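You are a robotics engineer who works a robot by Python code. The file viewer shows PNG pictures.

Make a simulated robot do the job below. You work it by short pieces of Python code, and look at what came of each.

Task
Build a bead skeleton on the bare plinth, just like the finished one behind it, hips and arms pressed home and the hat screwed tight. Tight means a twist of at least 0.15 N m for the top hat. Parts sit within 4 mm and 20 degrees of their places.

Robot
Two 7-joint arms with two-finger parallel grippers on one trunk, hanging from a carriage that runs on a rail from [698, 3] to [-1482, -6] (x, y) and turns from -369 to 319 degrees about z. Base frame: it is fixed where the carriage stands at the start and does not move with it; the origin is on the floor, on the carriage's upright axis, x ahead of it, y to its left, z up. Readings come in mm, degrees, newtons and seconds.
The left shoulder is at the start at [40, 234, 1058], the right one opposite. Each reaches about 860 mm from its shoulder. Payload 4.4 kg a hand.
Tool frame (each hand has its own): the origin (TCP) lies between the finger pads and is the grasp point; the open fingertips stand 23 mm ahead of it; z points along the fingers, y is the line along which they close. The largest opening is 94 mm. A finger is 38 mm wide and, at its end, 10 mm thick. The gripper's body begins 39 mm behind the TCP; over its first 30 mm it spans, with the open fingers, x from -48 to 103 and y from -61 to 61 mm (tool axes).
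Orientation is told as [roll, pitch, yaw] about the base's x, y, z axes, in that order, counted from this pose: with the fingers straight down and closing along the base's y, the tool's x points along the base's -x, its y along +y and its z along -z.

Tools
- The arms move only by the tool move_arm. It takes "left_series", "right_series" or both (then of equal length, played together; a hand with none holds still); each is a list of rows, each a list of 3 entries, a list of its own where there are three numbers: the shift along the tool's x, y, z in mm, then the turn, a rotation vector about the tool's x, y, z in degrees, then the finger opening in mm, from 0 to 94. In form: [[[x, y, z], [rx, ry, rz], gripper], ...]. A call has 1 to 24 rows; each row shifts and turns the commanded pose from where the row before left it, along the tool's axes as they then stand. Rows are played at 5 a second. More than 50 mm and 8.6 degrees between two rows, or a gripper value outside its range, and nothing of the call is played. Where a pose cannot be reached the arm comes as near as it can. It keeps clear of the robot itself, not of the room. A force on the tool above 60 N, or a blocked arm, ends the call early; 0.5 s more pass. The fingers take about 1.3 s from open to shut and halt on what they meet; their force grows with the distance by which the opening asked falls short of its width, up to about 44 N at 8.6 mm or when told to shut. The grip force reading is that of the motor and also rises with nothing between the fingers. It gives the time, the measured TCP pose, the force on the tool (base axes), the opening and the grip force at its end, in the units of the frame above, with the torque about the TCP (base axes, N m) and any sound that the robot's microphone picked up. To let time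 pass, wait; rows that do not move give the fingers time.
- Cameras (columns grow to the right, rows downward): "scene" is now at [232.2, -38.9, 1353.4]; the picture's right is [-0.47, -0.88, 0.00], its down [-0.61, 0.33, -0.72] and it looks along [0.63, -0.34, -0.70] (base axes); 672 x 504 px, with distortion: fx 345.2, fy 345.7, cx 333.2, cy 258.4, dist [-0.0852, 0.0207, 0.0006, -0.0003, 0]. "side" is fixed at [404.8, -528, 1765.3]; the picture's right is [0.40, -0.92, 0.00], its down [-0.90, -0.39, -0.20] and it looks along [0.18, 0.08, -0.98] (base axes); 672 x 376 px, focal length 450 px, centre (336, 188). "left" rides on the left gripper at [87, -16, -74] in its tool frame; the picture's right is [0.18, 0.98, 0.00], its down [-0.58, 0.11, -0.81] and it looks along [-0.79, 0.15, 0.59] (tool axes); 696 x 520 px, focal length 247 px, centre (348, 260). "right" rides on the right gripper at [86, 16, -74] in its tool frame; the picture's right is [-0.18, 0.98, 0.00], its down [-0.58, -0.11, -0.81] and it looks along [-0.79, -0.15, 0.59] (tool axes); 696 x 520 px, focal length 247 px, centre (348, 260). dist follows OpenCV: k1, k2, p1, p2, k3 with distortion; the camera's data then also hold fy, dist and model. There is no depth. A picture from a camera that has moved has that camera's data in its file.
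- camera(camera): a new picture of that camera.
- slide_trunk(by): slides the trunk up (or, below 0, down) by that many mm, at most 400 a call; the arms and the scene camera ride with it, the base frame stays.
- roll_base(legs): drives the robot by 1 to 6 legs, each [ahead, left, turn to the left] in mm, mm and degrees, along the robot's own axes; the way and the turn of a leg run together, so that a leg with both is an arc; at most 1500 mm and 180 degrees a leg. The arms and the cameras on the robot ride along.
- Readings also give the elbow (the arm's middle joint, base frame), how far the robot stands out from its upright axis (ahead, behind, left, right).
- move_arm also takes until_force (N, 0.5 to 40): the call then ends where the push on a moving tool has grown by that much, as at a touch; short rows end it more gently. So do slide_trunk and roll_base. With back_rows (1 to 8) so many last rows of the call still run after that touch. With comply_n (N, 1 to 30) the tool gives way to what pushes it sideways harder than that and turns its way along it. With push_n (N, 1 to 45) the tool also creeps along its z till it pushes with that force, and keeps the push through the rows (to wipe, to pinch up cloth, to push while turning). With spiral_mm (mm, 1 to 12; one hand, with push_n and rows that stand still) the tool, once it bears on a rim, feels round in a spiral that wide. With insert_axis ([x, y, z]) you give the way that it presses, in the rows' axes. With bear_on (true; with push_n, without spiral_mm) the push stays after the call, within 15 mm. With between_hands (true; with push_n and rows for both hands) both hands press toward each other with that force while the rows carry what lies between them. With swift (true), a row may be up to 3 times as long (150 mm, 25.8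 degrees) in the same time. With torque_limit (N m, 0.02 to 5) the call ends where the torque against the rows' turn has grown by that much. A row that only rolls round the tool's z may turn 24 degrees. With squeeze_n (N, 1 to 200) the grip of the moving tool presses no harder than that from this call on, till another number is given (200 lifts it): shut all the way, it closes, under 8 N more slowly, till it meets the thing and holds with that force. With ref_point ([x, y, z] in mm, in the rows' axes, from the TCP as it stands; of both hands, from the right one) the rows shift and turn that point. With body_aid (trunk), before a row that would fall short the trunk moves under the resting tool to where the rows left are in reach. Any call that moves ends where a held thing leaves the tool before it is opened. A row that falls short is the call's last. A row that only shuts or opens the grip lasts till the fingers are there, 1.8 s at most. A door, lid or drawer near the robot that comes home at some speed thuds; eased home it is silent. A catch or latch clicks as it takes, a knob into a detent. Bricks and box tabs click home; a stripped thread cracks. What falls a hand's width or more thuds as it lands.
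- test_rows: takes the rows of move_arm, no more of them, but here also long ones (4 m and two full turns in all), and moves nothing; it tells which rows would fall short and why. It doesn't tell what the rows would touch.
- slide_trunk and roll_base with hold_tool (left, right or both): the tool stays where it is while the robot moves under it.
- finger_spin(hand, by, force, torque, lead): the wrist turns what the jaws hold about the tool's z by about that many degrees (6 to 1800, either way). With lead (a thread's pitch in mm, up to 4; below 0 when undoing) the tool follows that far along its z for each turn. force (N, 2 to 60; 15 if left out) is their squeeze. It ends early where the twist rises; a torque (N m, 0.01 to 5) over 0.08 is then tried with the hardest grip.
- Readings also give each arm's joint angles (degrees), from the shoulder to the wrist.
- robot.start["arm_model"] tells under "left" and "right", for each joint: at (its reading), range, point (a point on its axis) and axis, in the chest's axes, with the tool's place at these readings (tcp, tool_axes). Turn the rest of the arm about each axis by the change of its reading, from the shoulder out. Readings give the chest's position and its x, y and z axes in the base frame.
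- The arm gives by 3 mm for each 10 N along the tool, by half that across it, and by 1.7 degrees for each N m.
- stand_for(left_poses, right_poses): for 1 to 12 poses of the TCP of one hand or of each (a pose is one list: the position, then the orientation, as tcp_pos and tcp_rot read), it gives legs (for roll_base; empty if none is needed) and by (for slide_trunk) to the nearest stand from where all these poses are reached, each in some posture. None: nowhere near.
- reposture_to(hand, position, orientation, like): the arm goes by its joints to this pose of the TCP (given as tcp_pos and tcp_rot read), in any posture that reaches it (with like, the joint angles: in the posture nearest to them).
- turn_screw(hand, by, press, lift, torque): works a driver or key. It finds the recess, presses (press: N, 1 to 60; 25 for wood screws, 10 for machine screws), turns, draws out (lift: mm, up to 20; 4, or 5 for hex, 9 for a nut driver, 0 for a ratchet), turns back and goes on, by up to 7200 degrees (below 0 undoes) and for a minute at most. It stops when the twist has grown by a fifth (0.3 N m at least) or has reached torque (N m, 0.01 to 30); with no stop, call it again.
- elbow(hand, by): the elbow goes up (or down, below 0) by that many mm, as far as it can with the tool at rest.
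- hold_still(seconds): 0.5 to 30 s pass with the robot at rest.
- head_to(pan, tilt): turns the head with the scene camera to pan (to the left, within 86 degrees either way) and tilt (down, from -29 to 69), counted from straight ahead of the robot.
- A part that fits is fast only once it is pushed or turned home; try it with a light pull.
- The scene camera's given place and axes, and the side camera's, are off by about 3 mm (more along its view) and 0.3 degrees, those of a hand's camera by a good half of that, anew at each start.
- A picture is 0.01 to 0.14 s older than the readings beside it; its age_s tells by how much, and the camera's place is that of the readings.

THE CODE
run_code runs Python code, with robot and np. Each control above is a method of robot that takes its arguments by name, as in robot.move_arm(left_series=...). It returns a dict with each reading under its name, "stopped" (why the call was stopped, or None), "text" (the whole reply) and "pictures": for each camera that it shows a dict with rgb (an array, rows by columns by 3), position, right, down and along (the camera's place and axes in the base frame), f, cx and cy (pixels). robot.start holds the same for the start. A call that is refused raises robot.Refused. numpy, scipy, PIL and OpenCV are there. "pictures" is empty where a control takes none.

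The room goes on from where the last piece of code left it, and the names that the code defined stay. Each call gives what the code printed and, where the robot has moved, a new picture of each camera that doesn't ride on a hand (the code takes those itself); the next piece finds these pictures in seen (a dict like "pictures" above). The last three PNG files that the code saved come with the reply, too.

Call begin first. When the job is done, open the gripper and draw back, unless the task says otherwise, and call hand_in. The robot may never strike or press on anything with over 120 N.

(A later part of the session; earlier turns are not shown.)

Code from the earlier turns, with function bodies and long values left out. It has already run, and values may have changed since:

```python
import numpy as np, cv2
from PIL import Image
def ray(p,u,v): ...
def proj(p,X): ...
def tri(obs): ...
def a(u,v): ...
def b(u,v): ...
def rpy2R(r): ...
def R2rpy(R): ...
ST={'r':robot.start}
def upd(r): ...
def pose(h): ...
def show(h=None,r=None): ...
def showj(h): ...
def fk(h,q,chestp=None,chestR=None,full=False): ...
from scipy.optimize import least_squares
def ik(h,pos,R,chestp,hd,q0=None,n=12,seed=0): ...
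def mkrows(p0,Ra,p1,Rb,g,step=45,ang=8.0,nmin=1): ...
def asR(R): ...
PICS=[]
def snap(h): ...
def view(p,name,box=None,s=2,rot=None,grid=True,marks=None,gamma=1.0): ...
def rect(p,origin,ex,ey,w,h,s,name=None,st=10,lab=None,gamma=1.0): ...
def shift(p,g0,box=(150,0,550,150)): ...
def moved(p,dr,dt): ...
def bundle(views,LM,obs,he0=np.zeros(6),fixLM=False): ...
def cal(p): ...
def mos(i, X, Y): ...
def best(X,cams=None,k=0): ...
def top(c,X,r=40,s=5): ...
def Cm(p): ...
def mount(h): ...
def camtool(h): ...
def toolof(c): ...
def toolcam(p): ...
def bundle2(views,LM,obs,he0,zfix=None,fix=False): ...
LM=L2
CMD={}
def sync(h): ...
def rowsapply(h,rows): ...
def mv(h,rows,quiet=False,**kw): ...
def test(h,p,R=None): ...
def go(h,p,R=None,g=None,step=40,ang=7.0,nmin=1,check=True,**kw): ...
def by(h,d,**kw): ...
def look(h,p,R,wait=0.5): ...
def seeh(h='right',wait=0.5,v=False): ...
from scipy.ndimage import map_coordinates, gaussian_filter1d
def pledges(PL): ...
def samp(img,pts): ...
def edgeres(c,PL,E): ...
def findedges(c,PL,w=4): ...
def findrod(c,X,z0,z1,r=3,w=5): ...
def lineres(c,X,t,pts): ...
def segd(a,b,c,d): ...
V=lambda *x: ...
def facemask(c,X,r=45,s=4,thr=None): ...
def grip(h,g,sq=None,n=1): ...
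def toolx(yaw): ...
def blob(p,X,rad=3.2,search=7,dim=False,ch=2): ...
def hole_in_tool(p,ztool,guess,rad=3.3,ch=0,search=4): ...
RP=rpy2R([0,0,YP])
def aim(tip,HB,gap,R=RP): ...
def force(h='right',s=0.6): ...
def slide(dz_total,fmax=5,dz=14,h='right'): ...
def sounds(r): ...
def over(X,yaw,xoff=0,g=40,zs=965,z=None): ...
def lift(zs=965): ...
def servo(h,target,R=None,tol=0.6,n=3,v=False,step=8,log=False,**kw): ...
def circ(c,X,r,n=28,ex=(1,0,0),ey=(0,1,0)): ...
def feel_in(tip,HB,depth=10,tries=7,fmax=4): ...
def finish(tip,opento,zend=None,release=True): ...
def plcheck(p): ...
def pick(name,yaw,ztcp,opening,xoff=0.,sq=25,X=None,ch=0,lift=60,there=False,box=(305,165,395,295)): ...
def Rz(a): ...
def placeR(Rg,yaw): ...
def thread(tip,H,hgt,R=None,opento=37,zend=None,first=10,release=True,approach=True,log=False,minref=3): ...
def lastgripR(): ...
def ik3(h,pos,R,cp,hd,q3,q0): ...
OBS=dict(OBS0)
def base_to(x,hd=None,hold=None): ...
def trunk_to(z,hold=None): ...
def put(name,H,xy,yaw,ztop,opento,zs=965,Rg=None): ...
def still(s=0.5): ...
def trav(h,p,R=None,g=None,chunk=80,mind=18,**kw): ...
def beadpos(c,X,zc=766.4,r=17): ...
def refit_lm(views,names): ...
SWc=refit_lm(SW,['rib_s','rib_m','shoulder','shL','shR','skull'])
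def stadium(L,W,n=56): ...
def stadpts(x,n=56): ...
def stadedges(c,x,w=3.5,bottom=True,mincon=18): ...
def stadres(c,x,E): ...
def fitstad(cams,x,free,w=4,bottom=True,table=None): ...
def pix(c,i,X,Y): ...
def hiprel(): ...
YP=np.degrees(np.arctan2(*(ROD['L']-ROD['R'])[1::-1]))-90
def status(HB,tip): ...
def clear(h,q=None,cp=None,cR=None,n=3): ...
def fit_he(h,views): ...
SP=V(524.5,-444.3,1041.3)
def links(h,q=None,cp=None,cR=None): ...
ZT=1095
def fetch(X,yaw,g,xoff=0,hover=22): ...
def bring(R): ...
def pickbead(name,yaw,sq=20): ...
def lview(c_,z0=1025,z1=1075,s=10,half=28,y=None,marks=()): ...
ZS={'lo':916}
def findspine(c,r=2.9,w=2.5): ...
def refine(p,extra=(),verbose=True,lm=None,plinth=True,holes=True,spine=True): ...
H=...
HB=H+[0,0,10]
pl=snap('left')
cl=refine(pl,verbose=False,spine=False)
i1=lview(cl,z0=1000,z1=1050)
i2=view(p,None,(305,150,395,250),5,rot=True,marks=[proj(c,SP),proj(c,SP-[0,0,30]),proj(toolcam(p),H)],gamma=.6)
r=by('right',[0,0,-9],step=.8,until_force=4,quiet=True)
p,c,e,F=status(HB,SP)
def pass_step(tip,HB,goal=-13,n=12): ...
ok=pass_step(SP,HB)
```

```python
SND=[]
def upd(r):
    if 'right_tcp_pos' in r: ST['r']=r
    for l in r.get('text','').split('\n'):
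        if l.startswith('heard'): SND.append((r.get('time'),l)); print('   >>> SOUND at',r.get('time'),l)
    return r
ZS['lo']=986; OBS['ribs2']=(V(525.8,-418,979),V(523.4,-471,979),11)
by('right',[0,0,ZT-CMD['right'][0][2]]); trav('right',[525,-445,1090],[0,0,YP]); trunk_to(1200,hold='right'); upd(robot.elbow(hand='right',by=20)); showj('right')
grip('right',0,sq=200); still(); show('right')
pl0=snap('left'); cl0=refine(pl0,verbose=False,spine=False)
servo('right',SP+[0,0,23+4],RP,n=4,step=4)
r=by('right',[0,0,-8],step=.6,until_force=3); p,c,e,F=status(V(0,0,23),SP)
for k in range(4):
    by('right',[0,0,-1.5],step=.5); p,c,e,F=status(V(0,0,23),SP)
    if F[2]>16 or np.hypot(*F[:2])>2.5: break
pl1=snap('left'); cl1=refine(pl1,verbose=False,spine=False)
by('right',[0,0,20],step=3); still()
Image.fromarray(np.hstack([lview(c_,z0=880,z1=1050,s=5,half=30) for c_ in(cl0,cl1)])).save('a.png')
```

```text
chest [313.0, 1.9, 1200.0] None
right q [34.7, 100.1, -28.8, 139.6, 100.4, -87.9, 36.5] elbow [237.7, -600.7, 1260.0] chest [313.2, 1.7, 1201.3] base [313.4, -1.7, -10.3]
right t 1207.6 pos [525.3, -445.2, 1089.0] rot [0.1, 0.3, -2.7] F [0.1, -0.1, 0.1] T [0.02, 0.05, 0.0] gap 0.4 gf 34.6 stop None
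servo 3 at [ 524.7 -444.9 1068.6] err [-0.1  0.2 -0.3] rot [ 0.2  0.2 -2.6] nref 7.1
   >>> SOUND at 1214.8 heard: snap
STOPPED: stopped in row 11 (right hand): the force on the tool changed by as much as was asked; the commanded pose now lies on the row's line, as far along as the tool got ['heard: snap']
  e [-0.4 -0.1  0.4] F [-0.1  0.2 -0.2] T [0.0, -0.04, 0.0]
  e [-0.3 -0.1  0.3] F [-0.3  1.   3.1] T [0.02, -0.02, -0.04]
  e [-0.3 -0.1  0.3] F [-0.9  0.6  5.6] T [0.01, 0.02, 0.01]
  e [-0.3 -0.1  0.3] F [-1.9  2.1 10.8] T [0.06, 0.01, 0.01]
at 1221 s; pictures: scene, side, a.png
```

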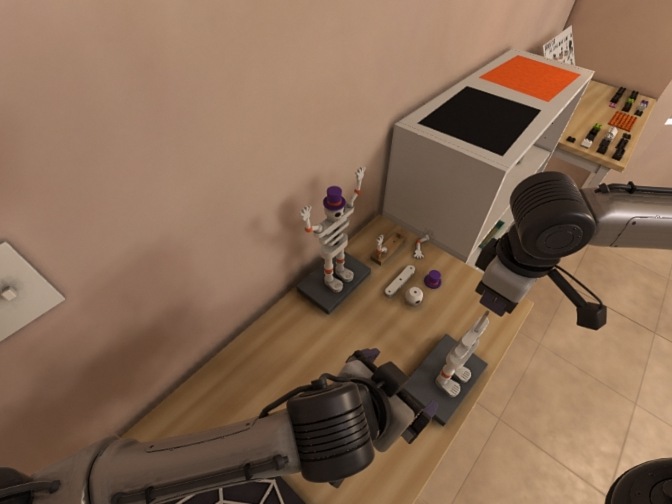

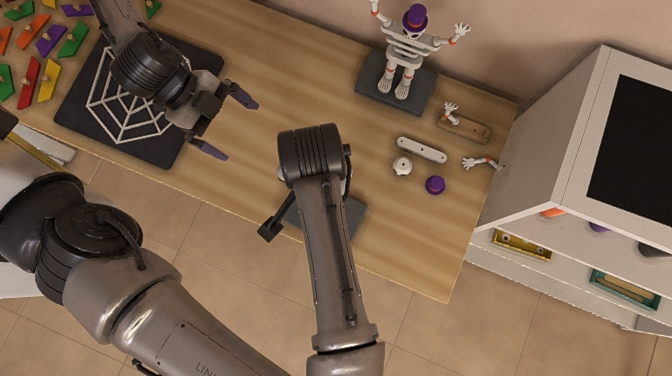

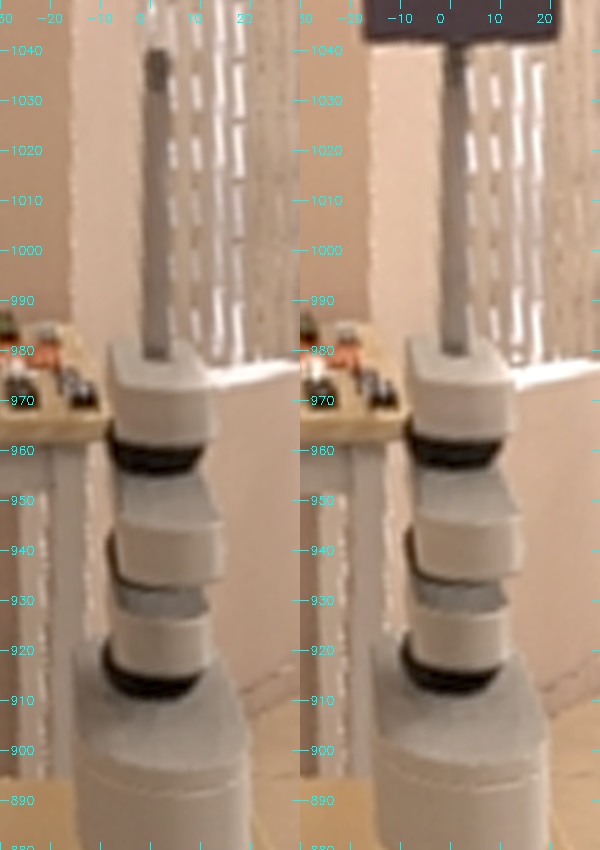

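```python
ZS['lo']=984
trav('right',[560,-560,ZT],[0,0,-40],g=40); base_to(370,hd=-25,hold='both'); trunk_to(1175,hold='both'); showj('right'); showj('left'); show()
X=LM['shoulder']; LM.pop('shL'); LM.pop('shR')
trav('right',[640,-600,1050],[0,0,-70]); upd(robot.elbow(hand='right',by=30)); showj('right')
trav('right',[X[0]-20,X[1],940],[0,0,-90],g=40); trav('right',[X[0],X[1],815]); showj('right')
p,c,_=seeh(); m=facemask(c,X,r=70); print(m); yaw=m[1]-180
assert abs(yaw+90)<5
H=pick('shoulder',yaw,784.8,40,sq=30,box=(305,140,395,270)); Rg=lastgripR()
```

```text
base [369.1, -0.7, -25.2] None 
chest [369.6, 1.5, 1176.7] None
right q [53.0, 72.5, -31.1, 116.9, 90.5, -115.1, 54.1] elbow [261.3, -595.3, 1118.3] chest [369.6, 1.6, 1176.7] base [369.1, -0.7, -25.1]
left q [74.1, 5.7, -85.4, 131.3, 43.8, -75.2, 54.4] elbow [836.0, 47.4, 1074.6] chest [369.6, 1.6, 1176.7] base [369.1, -0.7, -25.1]
left t 1229.7 pos [567.9, -256.8, 1027.1] rot [0.0, -44.9, -95.4] F [0.4, 0.9, -0.2] T [-0.02, 0.01, -0.01] gap 93.7 gf 0.0 stop None
right t 1229.7 pos [556.2, -557.6, 1097.3] rot [0.0, -0.3, -40.4] F [0.5, -0.6, 0.3] T [0.0, -0.01, 0.0] gap 40.1 gf 0.1 stop None
right q [76.1, 66.2, -66.1, 98.9, 86.2, -102.1, 76.0] elbow [320.9, -604.1, 1144.8] chest [369.2, 1.1, 1177.2] base [369.1, -0.6, -25.1]
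right q [62.0, 45.6, -74.7, 70.1, 73.4, -78.7, 88.4] elbow [429.8, -556.9, 1053.1] chest [369.3, 1.4, 1176.1] base [369.1, -0.6, -25.2]
(array([-0.7, -1.8]), np.float64(90.41825481152256), array([ 21.3, 118.8]))
servo 1 at [ 748.5 -595.5  805.6] err [-1.5 -2.  -2.6] rot [  0.4   0.1 -89.5] nref 1.0
hole from hover [0.6 0.1 0. ]
servo 2 at [ 746.4 -597.5  784.8] err [ 0.6 -0.  -0. ] rot [  0.3   0.  -89.4] nref 1.0
right t 1245.0 pos [746.4, -596.4, 785.5] rot [0.3, 0.2, -89.6] F [1.1, -0.6, 0.5] T [0.0, 0.0, -0.01] gap 20.9 gf 26.4 stop None
expected [-0.   0.6 12.8] [-0.   0.6 12.8] 1.0 seen [ 0.1  0.2 12.8] [ 0.  -0.3 12.8] gap 20.9
H [ 0.  -0.3 12.8]
at 1247 s; pictures: scene, side, a.png
```

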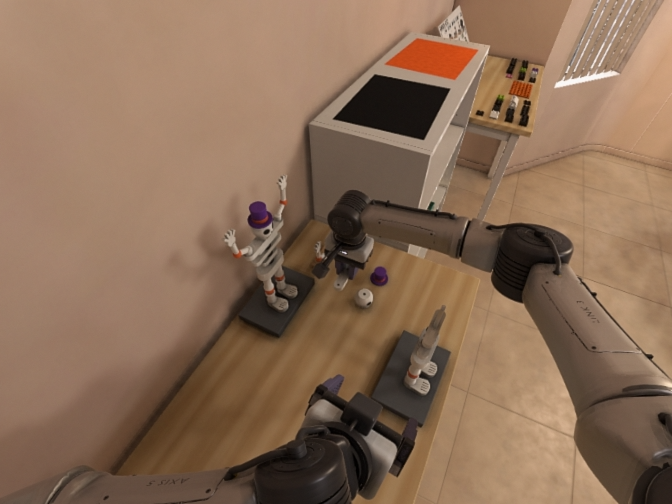

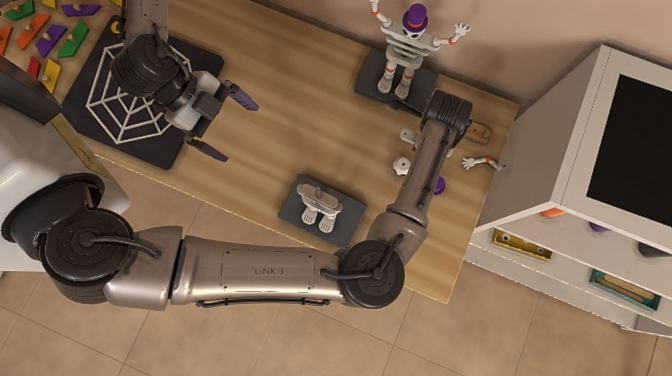

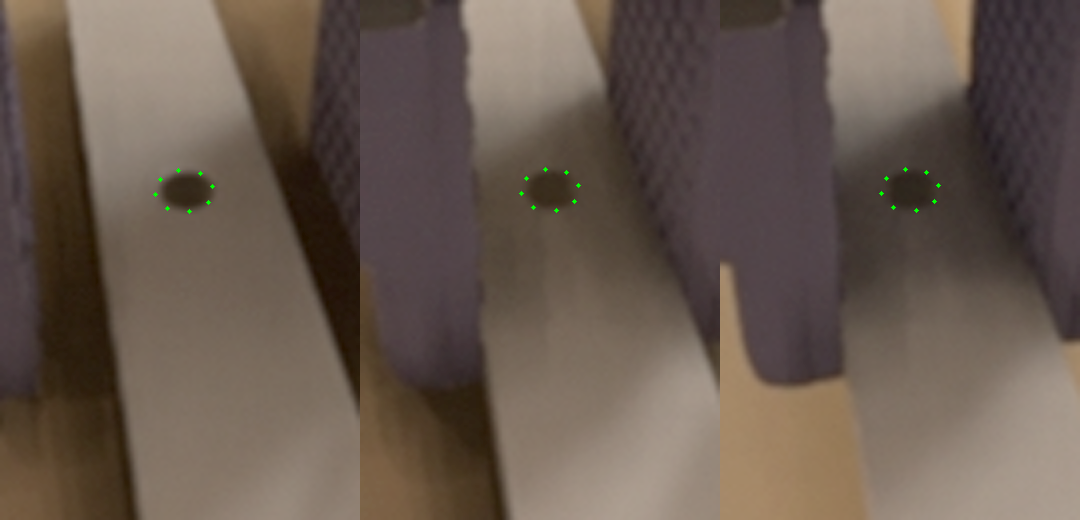

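```python
def thread_sp(H,hgt,R,zend,opento,release=True):
    tip=SP; HB=H+R.T@V(0,0,-hgt)
    trav('right',aim(tip,HB,20,R),R); servo('right',aim(tip,HB,9,R),R,n=1,step=4)
    p,c,(tp,tR)=servo('right',aim(tip,HB,3,R),R,n=9,tol=.55,step=2,until_force=3); e=tp+tR@HB-tip
    if np.abs(e[:2]).max()>1.1 or c['nref']<3: print('not aligned',e); return False
    r=by('right',[0,0,-(e[2]+13)],step=.8,until_force=3,quiet=True); p,c,e,F=status(HB,tip)
    if e[2]>-11:
        if not pass_step(tip,HB,goal=-11.5,n=24): return False
    return finish(tip,opento,zend,release)
R=placeR(Rg,YP-90); trav('right',[700,-600,940]); trav('right',[600,-600,1080]); trav('right',[530,-470,ZT],R); showj('right')
ok=thread_sp(H,12,R,1007.3,30); print(ok)
```

```text
right q [78.0, 79.3, -59.9, 133.2, 100.8, -104.4, 122.1] elbow [241.2, -597.6, 1166.6] chest [369.5, 3.2, 1174.5] base [369.1, -0.7, -25.1]
servo 1 at [ 527.7 -445.8 1076.3] err [-2.9  1.1 -1.2] rot [  0.4  -0.  -92.6] nref 3.2
servo 2 at [ 524.6 -444.3 1069.5] err [ 0.2 -0.5 -0.3] rot [  0.5  -0.1 -92.6] nref 3.1
  e [-0.4  0.9 -8.9] F [0.6 0.1 0. ] T [0.05, 0.0, -0.01]
  e [-0.4  0.9 -8.9] F [-0.3  0.  -0.4] T [0.01, 0.0, -0.02]
  e [-0.4  0.9 -9. ] F [-0.1 -0.3  3.1] T [0.03, 0.0, -0.02]
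  e [-0.6  0.5 -8.9] F [ 2.1  0.9 -0.2] T [-0.01, -0.04, -0.03]
   >>> SOUND at 1267.5 heard: pop
NOTE:  ['heard: pop']
  e [ -0.8  -0.5 -10.1] F [-0.1  1.4  2.9] T [0.01, -0.01, -0.01]
  e [  0.1  -1.3 -10.2] F [0.3 0.  3.9] T [-0.04, -0.02, 0.0]
  e [-0.5  0.2 -9.8] F [-0.3  0.2  0.3] T [-0.02, 0.02, -0.02]
  e [  1.1   0.4 -11. ] F [-0.3 -0.5 -0.7] T [-0.02, 0.04, 0.02]
  e [  0.2  -0.3 -13.6] F [-0.3 -1.   0.4] T [0.01, -0.03, -0.01]
  z 1053.2 F [ 0.5 -0.5  0.6]
  z 1039.2 F [-0.5  0.5  0.7]
  z 1025.2 F [-0.6 -0.1 -1. ]
  z 1011.2 F [-0.2  0.   0.1]
  z 1008.0 F [-0.7 -0.5  0.8]
released at [ 525.7 -444.6 1008.3] [] []
True
at 1289 s; pictures: scene, side, b.png
```

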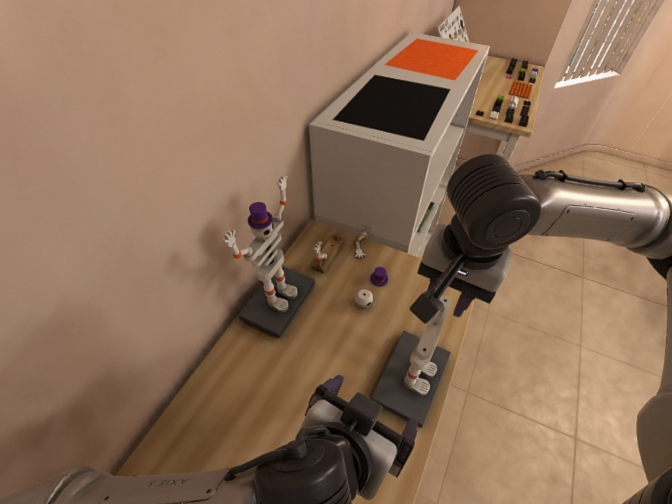

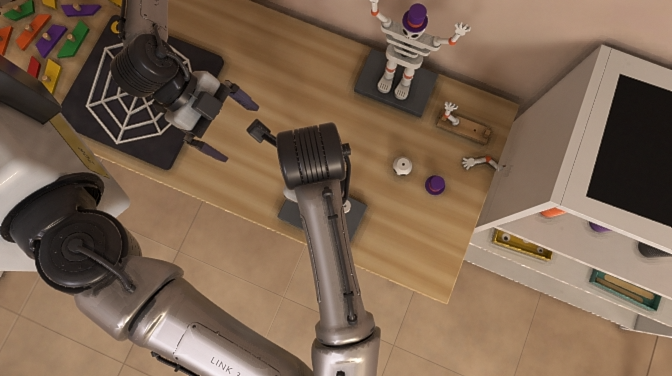

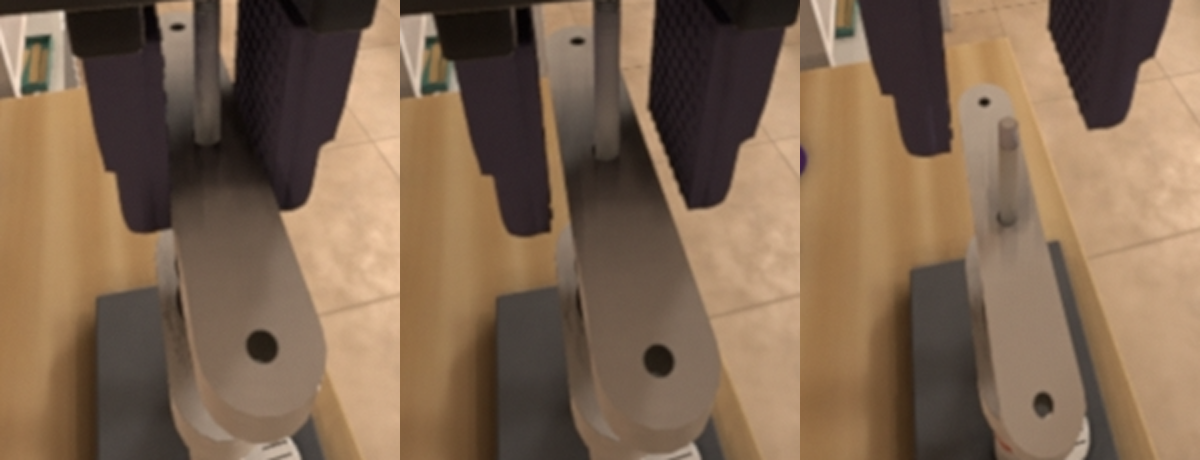

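```python
ZS['lo']=996; OBS['bar']=(V(527,-395,987),V(522.3,-494.5,987),13)
by('right',[0,0,ZT-CMD['right'][0][2]]); trav('right',[620,-590,1070],[0,0,-30],g=60); upd(robot.elbow(hand='right',by=30))
X=LM['skull']; trav('right',[X[0],X[1],940],[0,0,YP]); trav('right',[X[0],X[1],850]); showj('right')
p,c,_=seeh()
def faceyaw(c,X,zc):
    """the eyes lie on a ball of radius 21 about (X, zc): heading of their midpoint"""
    u=proj(c,[X[0],X[1],zc]); x0,y0=int(u[0])-55,int(u[1])-55; g=c['rgb'][max(y0,0):y0+110,x0:x0+110].astype(float); y0=max(y0,0)
    m=((g.max(2)<60)&(g[...,2]<=g[...,0])).astype(np.uint8); n,lab,st,ce=cv2.connectedComponentsWithStats(m); out=[]
    for k in range(1,n):
        o,d=ray(c,ce[k][0]+x0,ce[k][1]+y0); w=o-V(X[0],X[1],zc); bq=w@d; D=bq*bq-(w@w-21**2)
        if D>0 and st[k,4]>15:
            Q=w+d*(-bq-np.sqrt(D))
            if abs(Q[2])<9: out.append((st[k,4],np.degrees(np.arctan2(-Q[1],-Q[0])),Q[2]))
    out=sorted(out)[::-1][:2]; print('eyes',np.round(out,1).tolist()); return np.mean([o[1] for o in out])
fy=faceyaw(c,X,783); print(fy); assert abs(fy-YP)<12
H=pick('skull',fy,790,60,xoff=-2,sq=20); Rg=lastgripR()
```

```text
right q [69.3, 57.5, -85.4, 91.1, 78.5, -77.5, 11.8] elbow [373.3, -588.3, 1091.0] chest [369.8, 1.4, 1169.8] base [369.1, -0.7, -25.1]
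eyes [[161.0, -31.5, 3.5], [100.0, 23.1, 3.8]]
-4.202778177784152
servo 1 at [ 691.1 -568.4  833.5] err [-0.1 -1.3 -2.1] rot [ 0.2 -0.1 -4.1] nref 1.0
hole from hover [0. 0. 0.]
servo 3 at [ 690.5 -570.8  789.3] err [0.5 1.2 0.7] rot [ 0.2 -0.2 -4.2] nref 0.0
right t 1306.9 pos [691.2, -570.3, 789.7] rot [0.2, -0.1, -4.3] F [-0.5, 0.1, -0.2] T [-0.01, 0.0, -0.02] gap 41.3 gf 16.8 stop None
expected [  1.6   1.3 -11.1] [  2.1   1.  -11.4] 0 seen [  1.7  -1.  -11.1] [  2.9  -1.4 -11.4] gap 41.3
H [  2.1  -0.2 -11.4]
at 1309 s; pictures: scene, side, a.png
```

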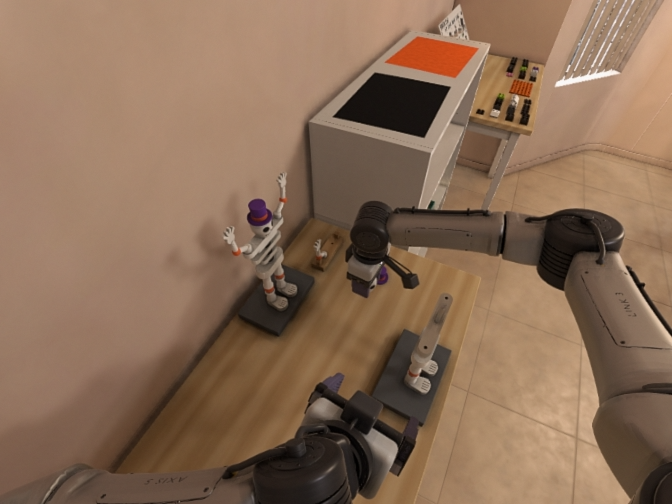

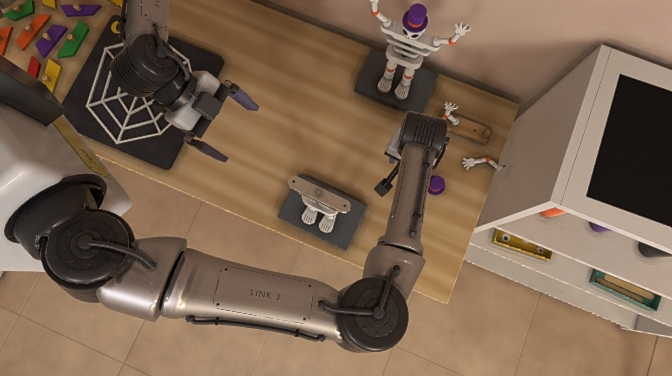

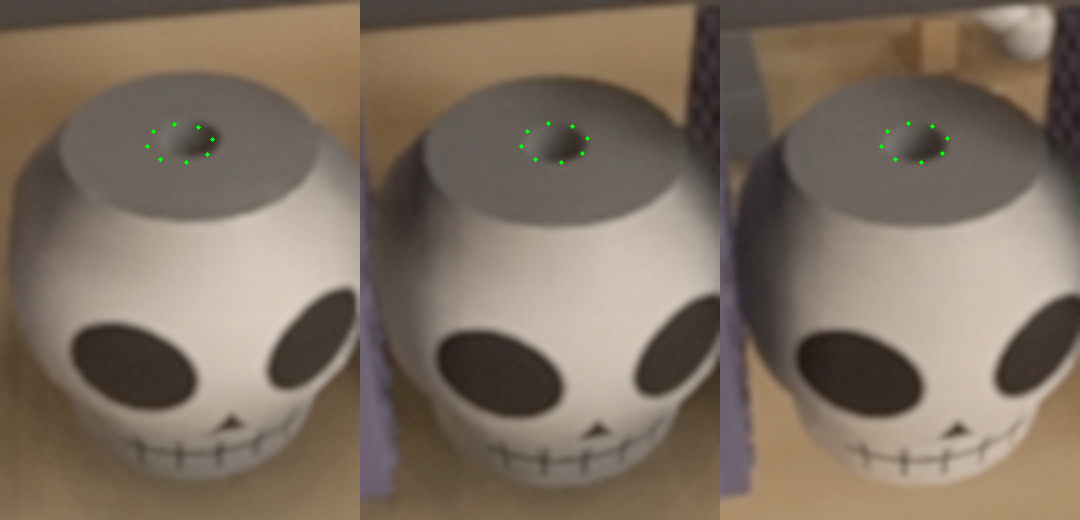

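```python
H=V(2.3,-.4,-11.4); R=placeR(Rg,YP); HB=H+R.T@V(0,0,-40.4)
trav('right',[689,-575,940]); trav('right',[610,-590,1085]); trav('right',[530,-470,1098],R); showj('right')
trav('right',aim(SP,HB,18,R),R); servo('right',aim(SP,HB,8,R),R,n=1,step=4,v=True)
p,c,(tp,tR)=servo('right',aim(SP,HB,3,R),R,n=7,tol=.55,step=2,until_force=3)
pl=snap('left'); cl=refine(pl,spine=False)
i1=lview(cl,z0=1015,z1=1065,marks=[tp+tR@HB,SP])
i2=view(p,None,(280,100,420,260),3.1,rot=True,marks=[proj(c,SP-[0,0,40]),proj(c,SP-[0,0,30]),proj(toolcam(p),H)],gamma=.7)
Image.fromarray(np.hstack([i1[:495],i2[:495]])).save('a.png')
```

```text
right q [88.8, 79.5, -72.3, 132.5, 101.5, -102.0, 31.7] elbow [237.1, -597.1, 1184.6] chest [369.6, 1.7, 1176.3] base [369.1, -0.7, -25.1]
refine 0 holes [ 0  0 11 23] spine [0.] corr [-0.  -0.1 -0.3 -0.2  0.   0.1] rms 0.16
refine 0 holes [ 0  0 13 22] spine [-0.1] corr [ 0.   0.8  0.4  0.5  0.7 -1.1] rms 0.29
servo 1 at [ 529.7 -443.9 1079.5] err [-2.7 -0.4 -1.2] rot [ 0.5 -0.1 -2.7] nref 3.5
servo 3 at [ 526.5 -444.7 1073.7] err [ 0.4  0.3 -0.4] rot [ 0.5 -0.  -2.7] nref 3.8
refine 0 holes [ 5 12  0 17] spine [] corr [ 0.4 -0.2 -0.3 -0.4 -0.2 -0.4] rms 0.14
at 1322 s; pictures: scene, side, a.png
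```

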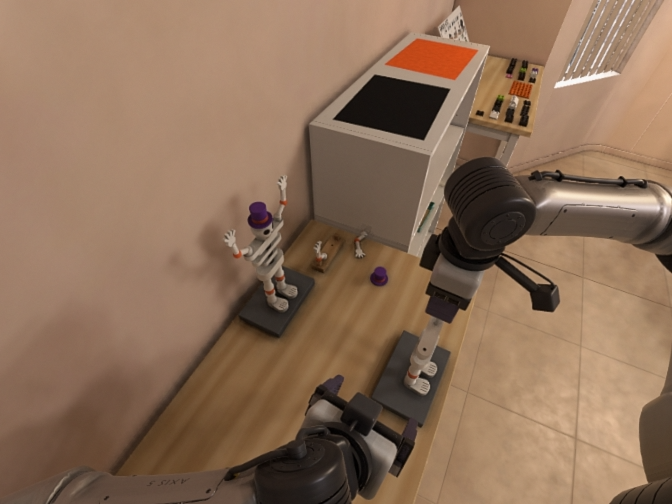

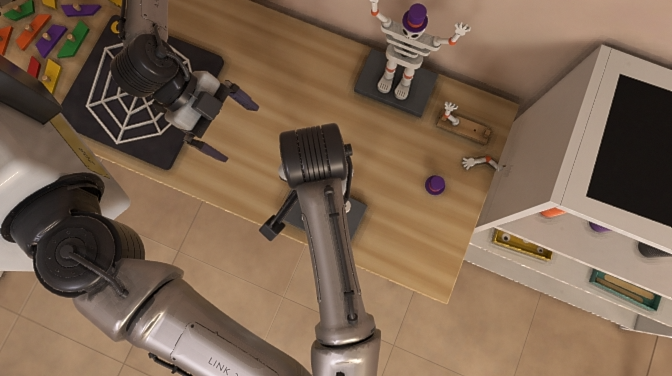

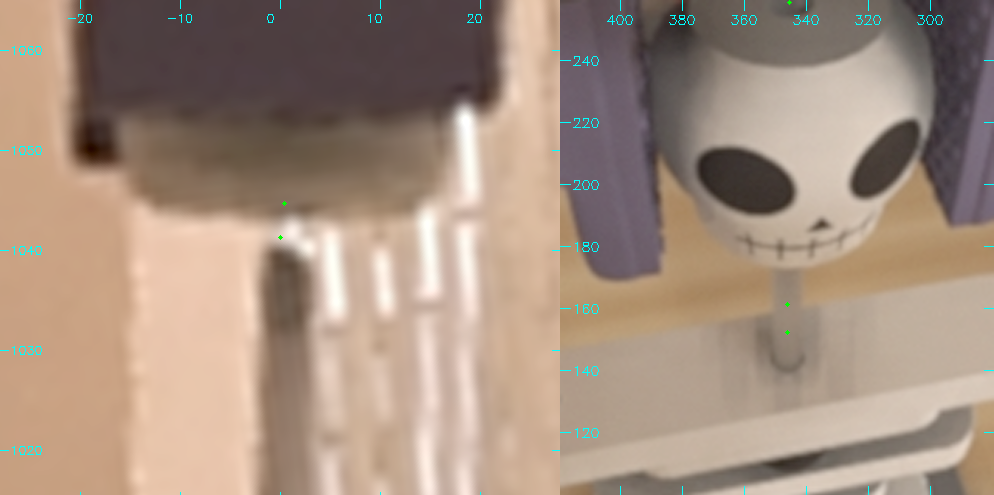

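```python
r=by('right',[0,0,-16.5],step=.8,until_force=3,quiet=True); print(r['stopped']); p,c,e,F=status(HB,SP)
ok=e[2]<-11 or pass_step(SP,HB,goal=-11.5,n=20); print(ok)
if ok:
    p,c,(tp,tR)=seeh(); ok=slide(tp[2]-1026,fmax=3.5); print(ok)
    r=by('right',[0,0,-7],step=.6,until_force=2.5,quiet=True); print(r['stopped']); p,c,e,F=status(HB,SP); print('skull bottom z',SP[2]+e[2])
    view(p,'a.png',(250,60,450,290),2.5,rot=True)
```

```text
None
  e [ -1.4  -0.3 -13.4] F [ 0.8 -0.2  0.4] T [0.04, 0.03, 0.02]
True
  z 1055.8 F [ 0.3 -0.1 -0.8]
  z 1041.8 F [-1.1 -0.9 -0.8]
  z 1027.8 F [ 0.7  0.2 -0.4]
  z 1024.9 F [-0.2 -0.3 -0.3]
True
stopped in row 12 (right hand): the force on the tool changed by as much as was asked; the commanded pose now lies on the row's line, as far along as the tool got
  e [  0.    1.1 -50.4] F [-0.4 -0.6 -1. ] T [0.01, -0.02, 0.02]
skull bottom z 990.9111082421994
at 1339 s; pictures: scene, side, a.png
```

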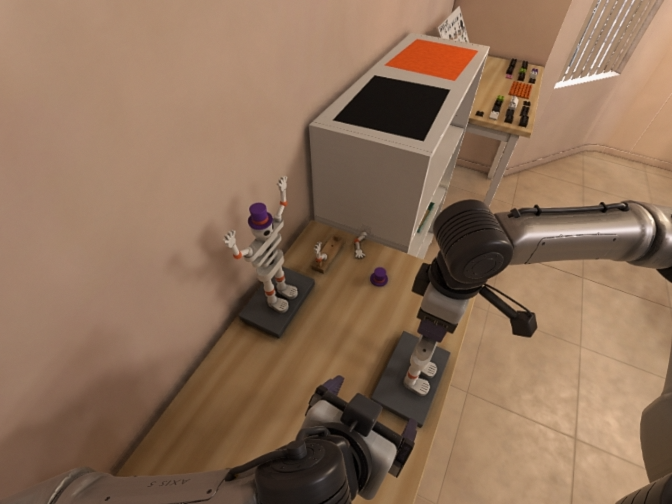

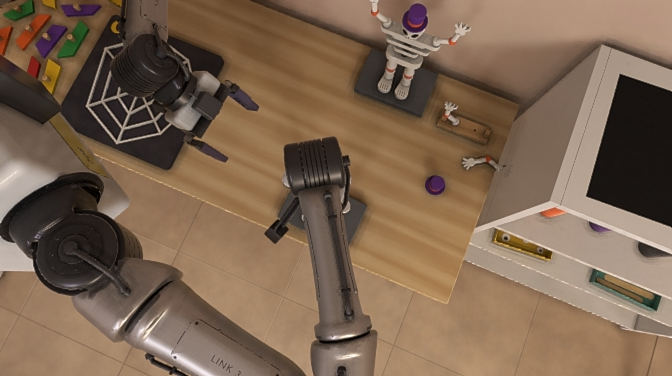

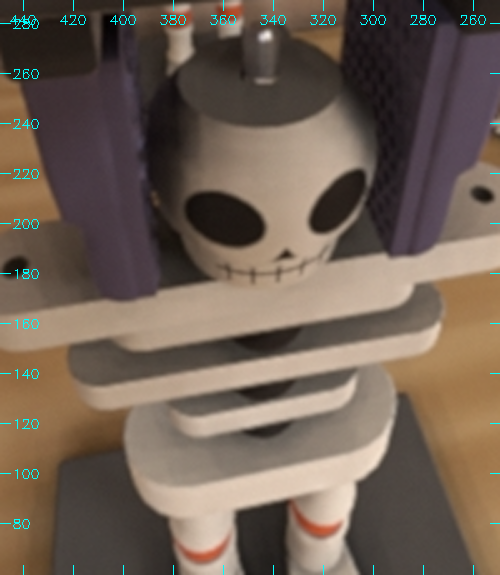

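```python
for k in range(5):
    by('right',[0,-.2,-1.2],step=.5); p,c,e,F=status(HB,SP)
    if F[2]>8 or np.hypot(*F[:2])>2: break
grip('right',54); still(); sync('right'); by('right',[0,0,1085-CMD['right'][0][2]],step=8,until_force=4)
OBS['skull']=(V(524.6,-444.7,1012),V(524.6,-444.7,1018),22)
p,c,(tp,tR)=seeh(v=True); print(faceyaw(c,SP,1015)); i1=view(p,None,(250,20,450,250),2.5,rot=True)
trav('right',[620,-620,1070],[0,0,0],g=56); upd(robot.elbow(hand='right',by=30)); trav('right',[680,-655,920],[0,0,0]); ph1,ch1,_=seeh()
trav('right',[683,-655,860],[0,0,-50]); showj('right'); ph2,ch2,_=seeh()
i2=rect(ch1,[683,-656,794],[0,-1,0],[1,0,0],(-35,35),(-35,35),4.1)[:287,:287]; i3=rect(ch2,[683,-656,794],[0,-1,0],[1,0,0],(-35,35),(-35,35),4.1)[:287,:287]
Image.fromarray(np.hstack([i1[:574],np.vstack([i2,i3])])).save('a.png'); print(SND)
```

```text
e [  0.9   0.3 -51.2] F [0.9 0.3 0.2] T [-0.02, 0.01, 0.0]
  e [  0.1  -0.  -51.2] F [-0.4  0.7  2.2] T [0.02, -0.1, 0.0]
  e [  0.9  -0.4 -51.2] F [0.7 0.2 8.1] T [0.02, 0.04, -0.01]
refine 0 holes [ 0  0 13 24] spine [] corr [-0.1  0.3 -0.   0.2  0.9 -0.7] rms 0.26
eyes [[161.0, -29.0, 4.1], [92.0, 24.8, 3.8]]
-2.1310487674748995
OFF by [-0.3  1.2 -6.2] 0.3740256085610223
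right q [80.4, 57.6, -100.4, 76.7, 89.1, -70.9, 44.3] elbow [378.8, -594.3, 1127.7] chest [369.0, 2.4, 1170.1] base [369.1, -0.7, -25.1]
[(1214.8, 'heard: snap'), (1267.5, 'heard: pop')]
at 1360 s; pictures: scene, side, a.png
```

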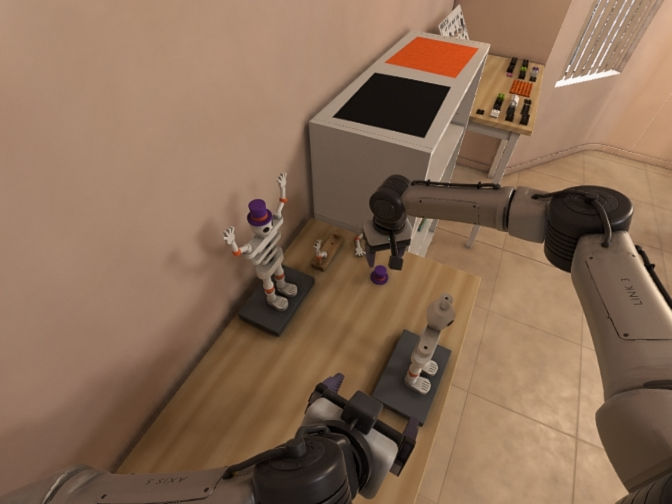

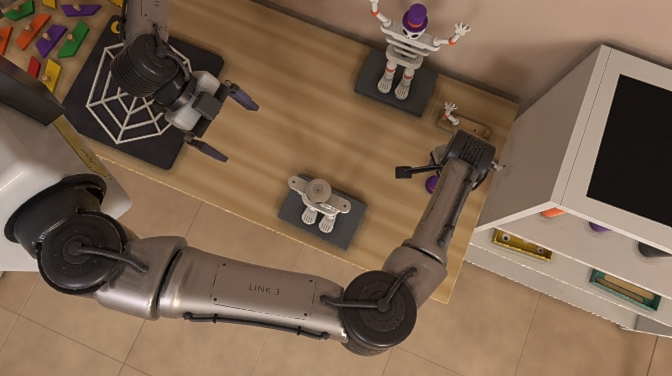

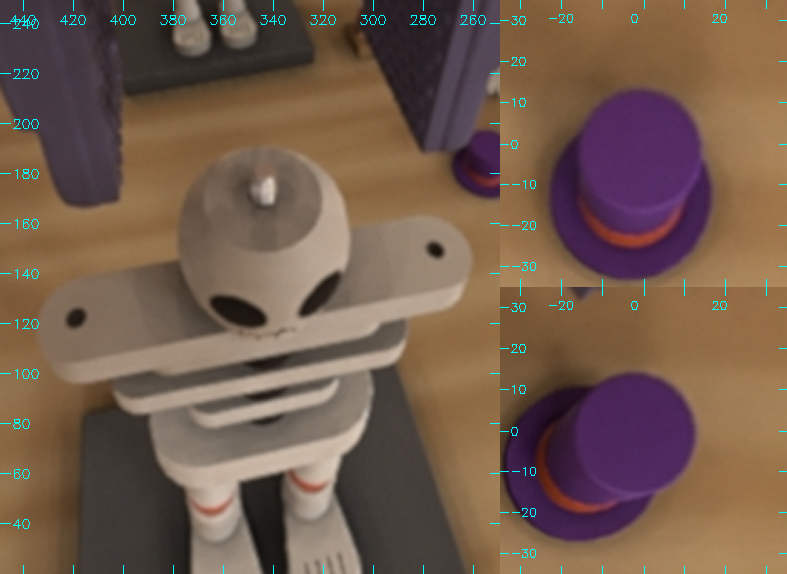

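```python
HAT=V(681.7,-654.3,794)
trav('right',[680,-650,940],[0,0,-20]); trav('right',[610,-590,1085],[0,0,-10],g=0); trav('right',[525,-445,1090],RP)
def press_top(ztop,fmax=12,xy=None,step=.7):
    tip=V(*(SP[:2] if xy is None else xy),ztop); n0=len(SND)
    servo('right',tip+[0,0,23+3],RP,n=4,step=4)
    for k in range(20):
        by('right',[0,0,-step],nmin=2); p,c,e,F=status(V(0,0,23),tip)
        if F[2]>fmax or np.hypot(*F[:2])>2.5: break
    by('right',[0,0,3],step=1); by('right',[0,0,17],step=4); still(); return SND[n0:]
print(press_top(1041.3,fmax=9))
```

```text
servo 3 at [ 524.7 -444.4 1067.4] err [-0.1 -0.3 -0.1] rot [-0.  -0.  -2.7] nref 4.0
  e [-0.5 -0.9  2.4] F [0.8 1.  0.5] T [0.01, 0.02, 0.02]
  e [0.6 0.1 1.2] F [-0.4  0.8  0.3] T [0.0, 0.02, 0.06]
   >>> SOUND at 1376.9 heard: snap
  e [-0.5 -0.3  0.5] F [-1.1  0.   2.1] T [0.02, -0.02, 0.02]
  e [-0.4 -0.3  0.5] F [-1.2  0.4  2.4] T [0.01, -0.02, -0.01]
  e [-0.8 -0.7  0.5] F [-0.2  1.7  2.8] T [0.07, 0.0, -0.03]
  e [-1.5 -1.   0.7] F [ 0.6 -1.6  5.1] T [0.01, -0.01, -0.01]
  e [-1.5 -1.1  0.7] F [ 0.1 -0.6  6.6] T [-0.02, 0.0, 0.03]
  e [-1.4 -1.1  0.6] F [-0.6 -1.4  9.9] T [0.0, -0.05, 0.03]
[(1376.9, 'heard: snap')]
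at 1385 s; pictures: scene, side
```

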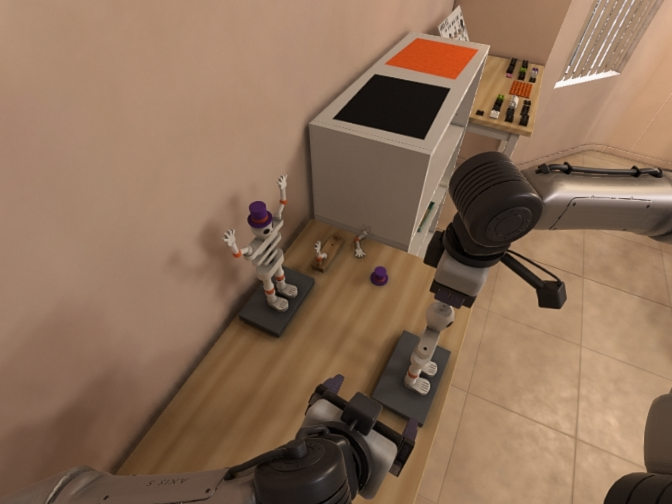

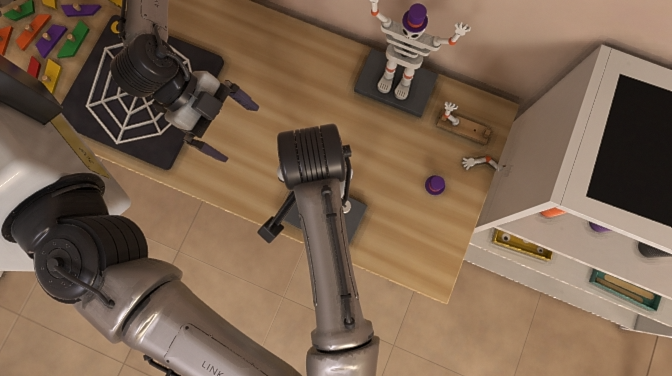

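```python
def ringfit(cams,x,rings,free,w=5,verbose=True):
    """x: cx,cy,z0 ; rings: (r,dz,side) side=+1 far half, -1 near half; edge of purple"""
    x=np.array(x,float); th=np.radians(np.arange(0,360,9))
    def pts(x,r,dz): return np.stack([x[0]+r*np.cos(th),x[1]+r*np.sin(th),x[2]+dz+0*th],1)
    for it in range(3):
        E=[]; T=np.arange(-w-2,w+2.01,.25) if it==0 else np.arange(-4.5,4.51,.25)
        for ci,c in enumerate(cams):
            d=(c['position']-x)[:2]; d/=np.linalg.norm(d)
            for ri,(r,dz,sd) in enumerate(rings):
                X=pts(x,r,dz); uv=proj(c,X); uo=proj(c,pts(x,r+.5,dz))
                for i in range(len(th)):
                    if -sd*(np.cos(th[i])*d[0]+np.sin(th[i])*d[1])<.25 or not(8<uv[i,1]<285): continue
                    t=uv[(i+1)%len(th)]-uv[i-1]; t/=np.linalg.norm(t); nn=np.array([-t[1],t[0]]); nn*=np.sign(nn@(uo[i]-uv[i]))
                    S=samp(c['rgb'],uv[i]+T[:,None]*nn); pu=(S[:,2]-S[:,1])/(S[:,2]+S[:,1]+1)
                    if pu[:6].mean()<.2 or pu[-6:].mean()>.02: continue
                    g=gaussian_filter1d((S[:,1]/255)**2.2,2.5,order=1); j=g[6:-6].argmax()+6
                    if j in(6,len(g)-7): continue
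                    E.append((ci,ri,i,uv[i]+nn*(T[j]+.125*(g[j-1]-g[j+1])/(g[j-1]-2*g[j]+g[j+1])),nn))
        def f(v):
            y=x.copy(); y[free]=v[:len(free)]; PP=[pts(y,r+v[-1],dz) for r,dz,_ in rings]
            return np.r_[[(proj(cams[ci],PP[ri][i])-uv)@nn for ci,ri,i,uv,nn in E],v[-1]]
        o=least_squares(f,np.r_[x[free],0],loss='soft_l1',f_scale=.3); x[free]=o.x[:-1]
    if verbose: print('rings',x,'dr %.2f'%o.x[-1],np.bincount([e[1] for e in E]),'rms %.2f'%np.std(o.fun))
    return x
RG=[(15,34,1),(23,0,-1)]
for c in (ch1,ch2): ringfit([c],[681.7,-654.3,760],RG,[0,1])
print(ringfit([ch1,ch2]+SWc[:2],[681.7,-654.3,760],RG[:1],[0,1,2]))
trav('right',[610,-600,1085],[0,0,-10],g=50); upd(robot.elbow(hand='right',by=20)); trav('right',[682,-654,940],[0,0,-10]); trav('right',[682,-654,830],[0,0,-10]); showj('right')
HATB=V(681.7,-654.3,760)
for k in range(7):
    p,c,(tp,tR)=seeh(); x=ringfit([c],HATB,RG,[0,1]); e=V(x[0]-tp[0],x[1]-tp[1],(790.5 if k>0 else 815)-tp[2]); print(e)
    if k>1 and np.abs(e[:2]).max()<.5 and abs(e[2])<1.5: break
    by('right',e*[.7,.7,.9],step=5,nmin=2,until_force=5)
print(tR.T@(x-tp)); view(p,'a.png',(290,130,410,280),4,rot=True)
```

```text
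rings [ 682.1 -655.1  760. ] dr -0.35 [17 17] rms 0.23
rings [ 682.8 -654.3  760. ] dr -0.45 [17 17] rms 0.36
rings [ 683.  -655.5  757.4] dr 0.09 [60] rms 0.27
[ 683.  -655.5  757.4]
OFF by [-0.8  0.3 -6.2] 0.4293207109335953
right q [82.2, 54.5, -110.9, 73.1, 93.8, -62.9, 3.2] elbow [398.2, -589.9, 1138.1] chest [369.6, 1.3, 1179.2] base [369.1, -0.6, -25.1]
rings [ 682.  -653.6  760. ] dr -0.77 [17 17] rms 0.45
[  0.9  -1.1 -10.6]
rings [ 682.7 -657.2  760. ] dr -0.66 [17 17] rms 0.44
[  0.   -1.  -25.6]
rings [ 683.7 -655.2  760. ] dr -0.87 [17 17] rms 0.47
[-0.1 -0.4 -2.4]
rings [ 682.5 -654.6  760. ] dr -0.91 [17 16] rms 0.46
[-0.6  0.7 -0.7]
rings [ 681.7 -654.2  760. ] dr -0.96 [17 10] rms 0.44
[-0.6 -0.   0.8]
rings [ 682.1 -655.6  760. ] dr -0.81 [17 17] rms 0.48
[ 0.8 -1.1 -0.9]
rings [ 680.1 -655.7  760. ] dr -1.02 [17  6] rms 0.39
[-1.2  0.3  0.3]
[ 1.1  0.  30.2]
at 1402 s; pictures: scene, side, a.png
```

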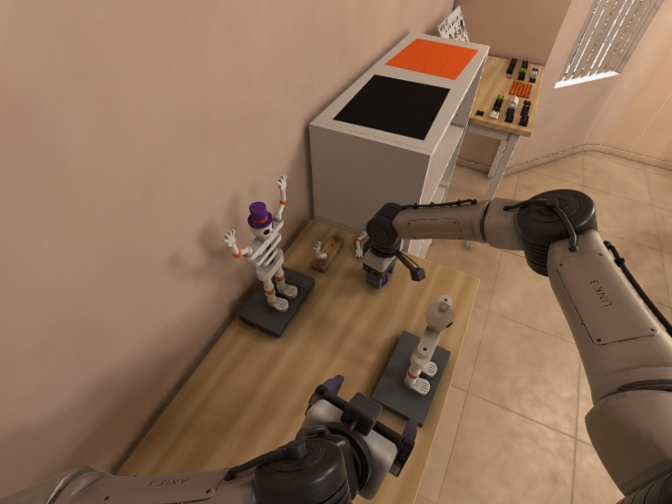

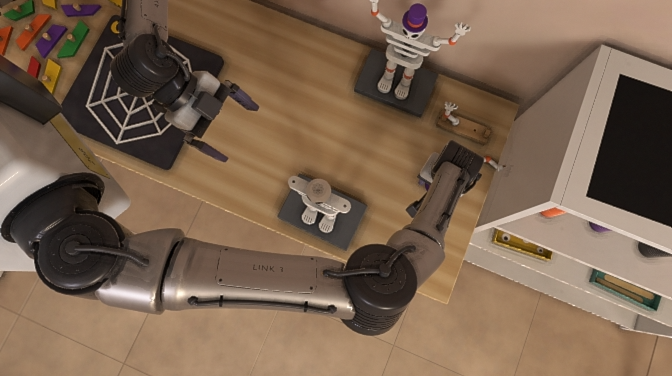

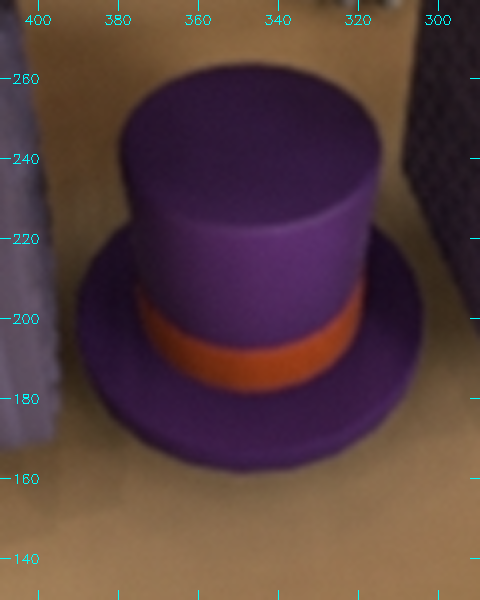

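```python
cs=[refine(q,verbose=False) for q in PICS[-7:]]+[ch1,ch2]
for hgt in (31,32,33):
    for rb in (22,22.5):
        out=[]
        for c in cs:
            a_=ringfit([c],HATB,[(15,hgt,1)],[0,1],verbose=False); b_=ringfit([c],HATB,[(rb,0,-1)],[0,1],verbose=False); d=(c['position']-HATB)[:2]; d/=np.linalg.norm(d)
            out.append((a_-b_)[:2]@d)
        print(hgt,rb,np.array(out))
c=cs[6]; ringfit([c],HATB,[(15,32,1)],[0,1]); ringfit([c],HATB,[(22.3,0,-1)],[0,1]); ringfit([cs[0]],HATB,[(22.3,0,-1)],[0,1]);ringfit([ch1],HATB,[(22.3,0,-1)],[0,1])
Image.fromarray(np.hstack([top(c,V(681,-655.5,792),30,8),top(c,V(681,-655.5,760),30,8)])).save('a.png'); print(toolof(c)[0])
```

```text
31 22 [-0.5 -0.6 -1.5 -1.6 -1.4 -1.5 -1.2 -0.3 -0.4]
31 22.5 [-0.6 -0.6 -1.5 -1.6 -1.4 -1.5 -1.2 -0.3 -0.4]
32 22 [ 0.4  0.3 -0.3 -0.4 -0.2 -0.3  0.   0.1  0.3]
32 22.5 [ 0.3  0.3 -0.3 -0.4 -0.1 -0.3  0.1  0.1  0.3]
33 22 [1.2 1.2 0.9 0.8 1.1 0.9 1.3 0.6 0.9]
33 22.5 [1.2 1.2 0.9 0.9 1.1 0.9 1.3 0.6 0.9]
rings [ 681.5 -656.2  760. ] dr 0.04 [17] rms 0.05
rings [ 681.6 -656.3  760. ] dr 0.40 [17] rms 0.16
rings [ 683. -654.  760.] dr 0.72 [17] rms 0.21
rings [ 682.6 -655.2  760. ] dr 0.68 [17] rms 0.20
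[ 681.3 -655.9  790.2]
at 1402 s; pictures: a.png
```

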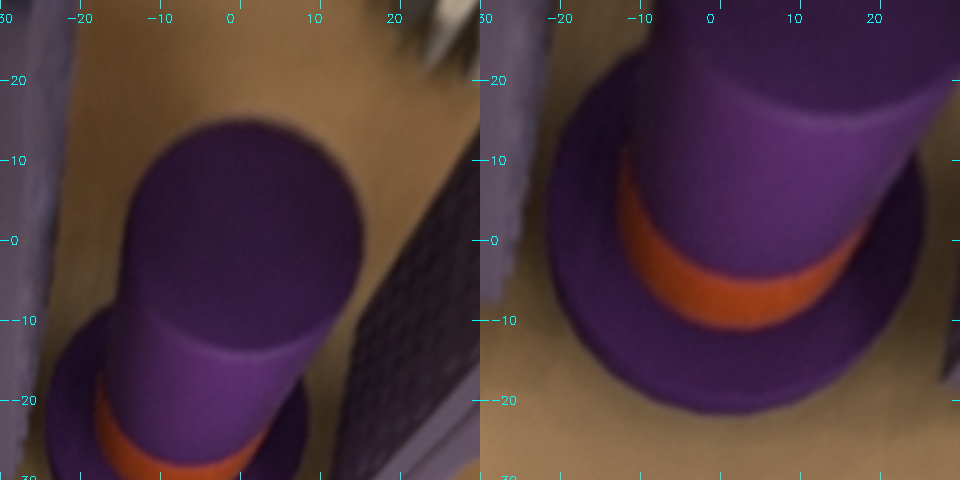

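```python
RG=[(15,32,1),(23,0,-1)]
grip('right',0,sq=20); still(); p,c,(tp,tR)=seeh(); show('right'); x=ringfit([c],HATB,RG,[0,1]); Rg=tR; HB=tR.T@(x-tp); print('hat bottom in tool',HB)
by('right',[0,0,12],step=4); by('right',[0,0,40]); p,c,(tp,tR)=seeh(); x=ringfit([c],tp+tR@HB,RG,[0,1]); print(tR.T@(x-tp))
R=placeR(Rg,YP); trav('right',[680,-650,940]); trav('right',[610,-590,1090]); trav('right',[530,-470,1100],R); showj('right')
trav('right',aim(SP,HB,16,R),R); servo('right',aim(SP,HB,8,R),R,n=1,step=4,v=True)
p,c,(tp,tR)=servo('right',aim(SP,HB,3,R),R,n=9,tol=.45,step=2,until_force=3)
pl=snap('left'); cl=refine(pl,spine=False)
i1=lview(cl,z0=1015,z1=1065,marks=[tp+tR@HB,SP])
i2=view(p,None,(280,100,420,260),3.1,rot=True,marks=circ(c,V(SP[0],SP[1],1015),21,16),gamma=.7)
Image.fromarray(np.hstack([i1[:495],i2[:495]])).save('a.png'); print(ST['r']['text'].split('right_elbow')[1][:200])
```

```text
right t 1404.7 pos [681.8, -654.2, 791.1] rot [0.1, 0.2, -10.0] F [1.0, -0.2, -0.9] T [-0.01, 0.01, -0.01] gap 29.4 gf 17.0 stop None
rings [ 681.8 -656.6  760. ] dr -0.08 [13 12] rms 0.11
hat bottom in tool [-0.8 -0.5 30.4]
rings [ 682.9 -655.3  812.4] dr -0.13 [13 12] rms 0.18
[-0.8 -0.6 30.4]
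OFF by [ 4.   0.6 -5.4] 0.22360677504513002
OFF by [ 1.8  3.5 -6. ] 0.1414213472624305
OFF by [-1.1  0.3 -6.4] 0.11383534247526175
OFF by [-3.6 -0.8 -6.4] 0.184123322481553
right q [111.1, 80.8, -96.5, 133.0, 102.6, -98.2, 30.3] elbow [227.5, -594.7, 1204.6] chest [368.6, 1.4, 1174.1] base [369.1, -0.7, -25.1]
OFF by [-3.1 -3.2 -5. ] 0.21327235309362425
refine 0 holes [ 0  0 16 25] spine [] corr [ 0.2  0.4  0.4  0.8 -0.3  0.1] rms 0.20
refine 0 holes [ 0  0  9 24] spine [] corr [-0.2 -0.1 -0.5 -0.7  0.7 -0.3] rms 0.27
servo 1 at [ 527.1 -443.4 1080.3] err [-3.2 -0.8 -0.6] rot [ 0.4  0.2 -2.7] nref 3.3
servo 9 at [ 523.6 -444.3 1074.9] err [ 0.4  0.1 -0.2] rot [ 0.4  0.1 -2.6] nref 4.2
refine 0 holes [ 4 12  0 17] spine [] corr [ 0.4 -0.2 -0.3 -0.4 -0.2 -0.4] rms 0.11
: [238.0, -595.0, 1206.5]
trunk travel left (down, up): [-392.0, 378.0]
robot x, y, heading: [369.1, -0.7, -25.1]
stands out: [481.0, 94.0, 314.0, 667.0]
chest position: [369.8, 1.5, 1176.1]
chest axe
at 1426 s; pictures: scene, side, a.png
```

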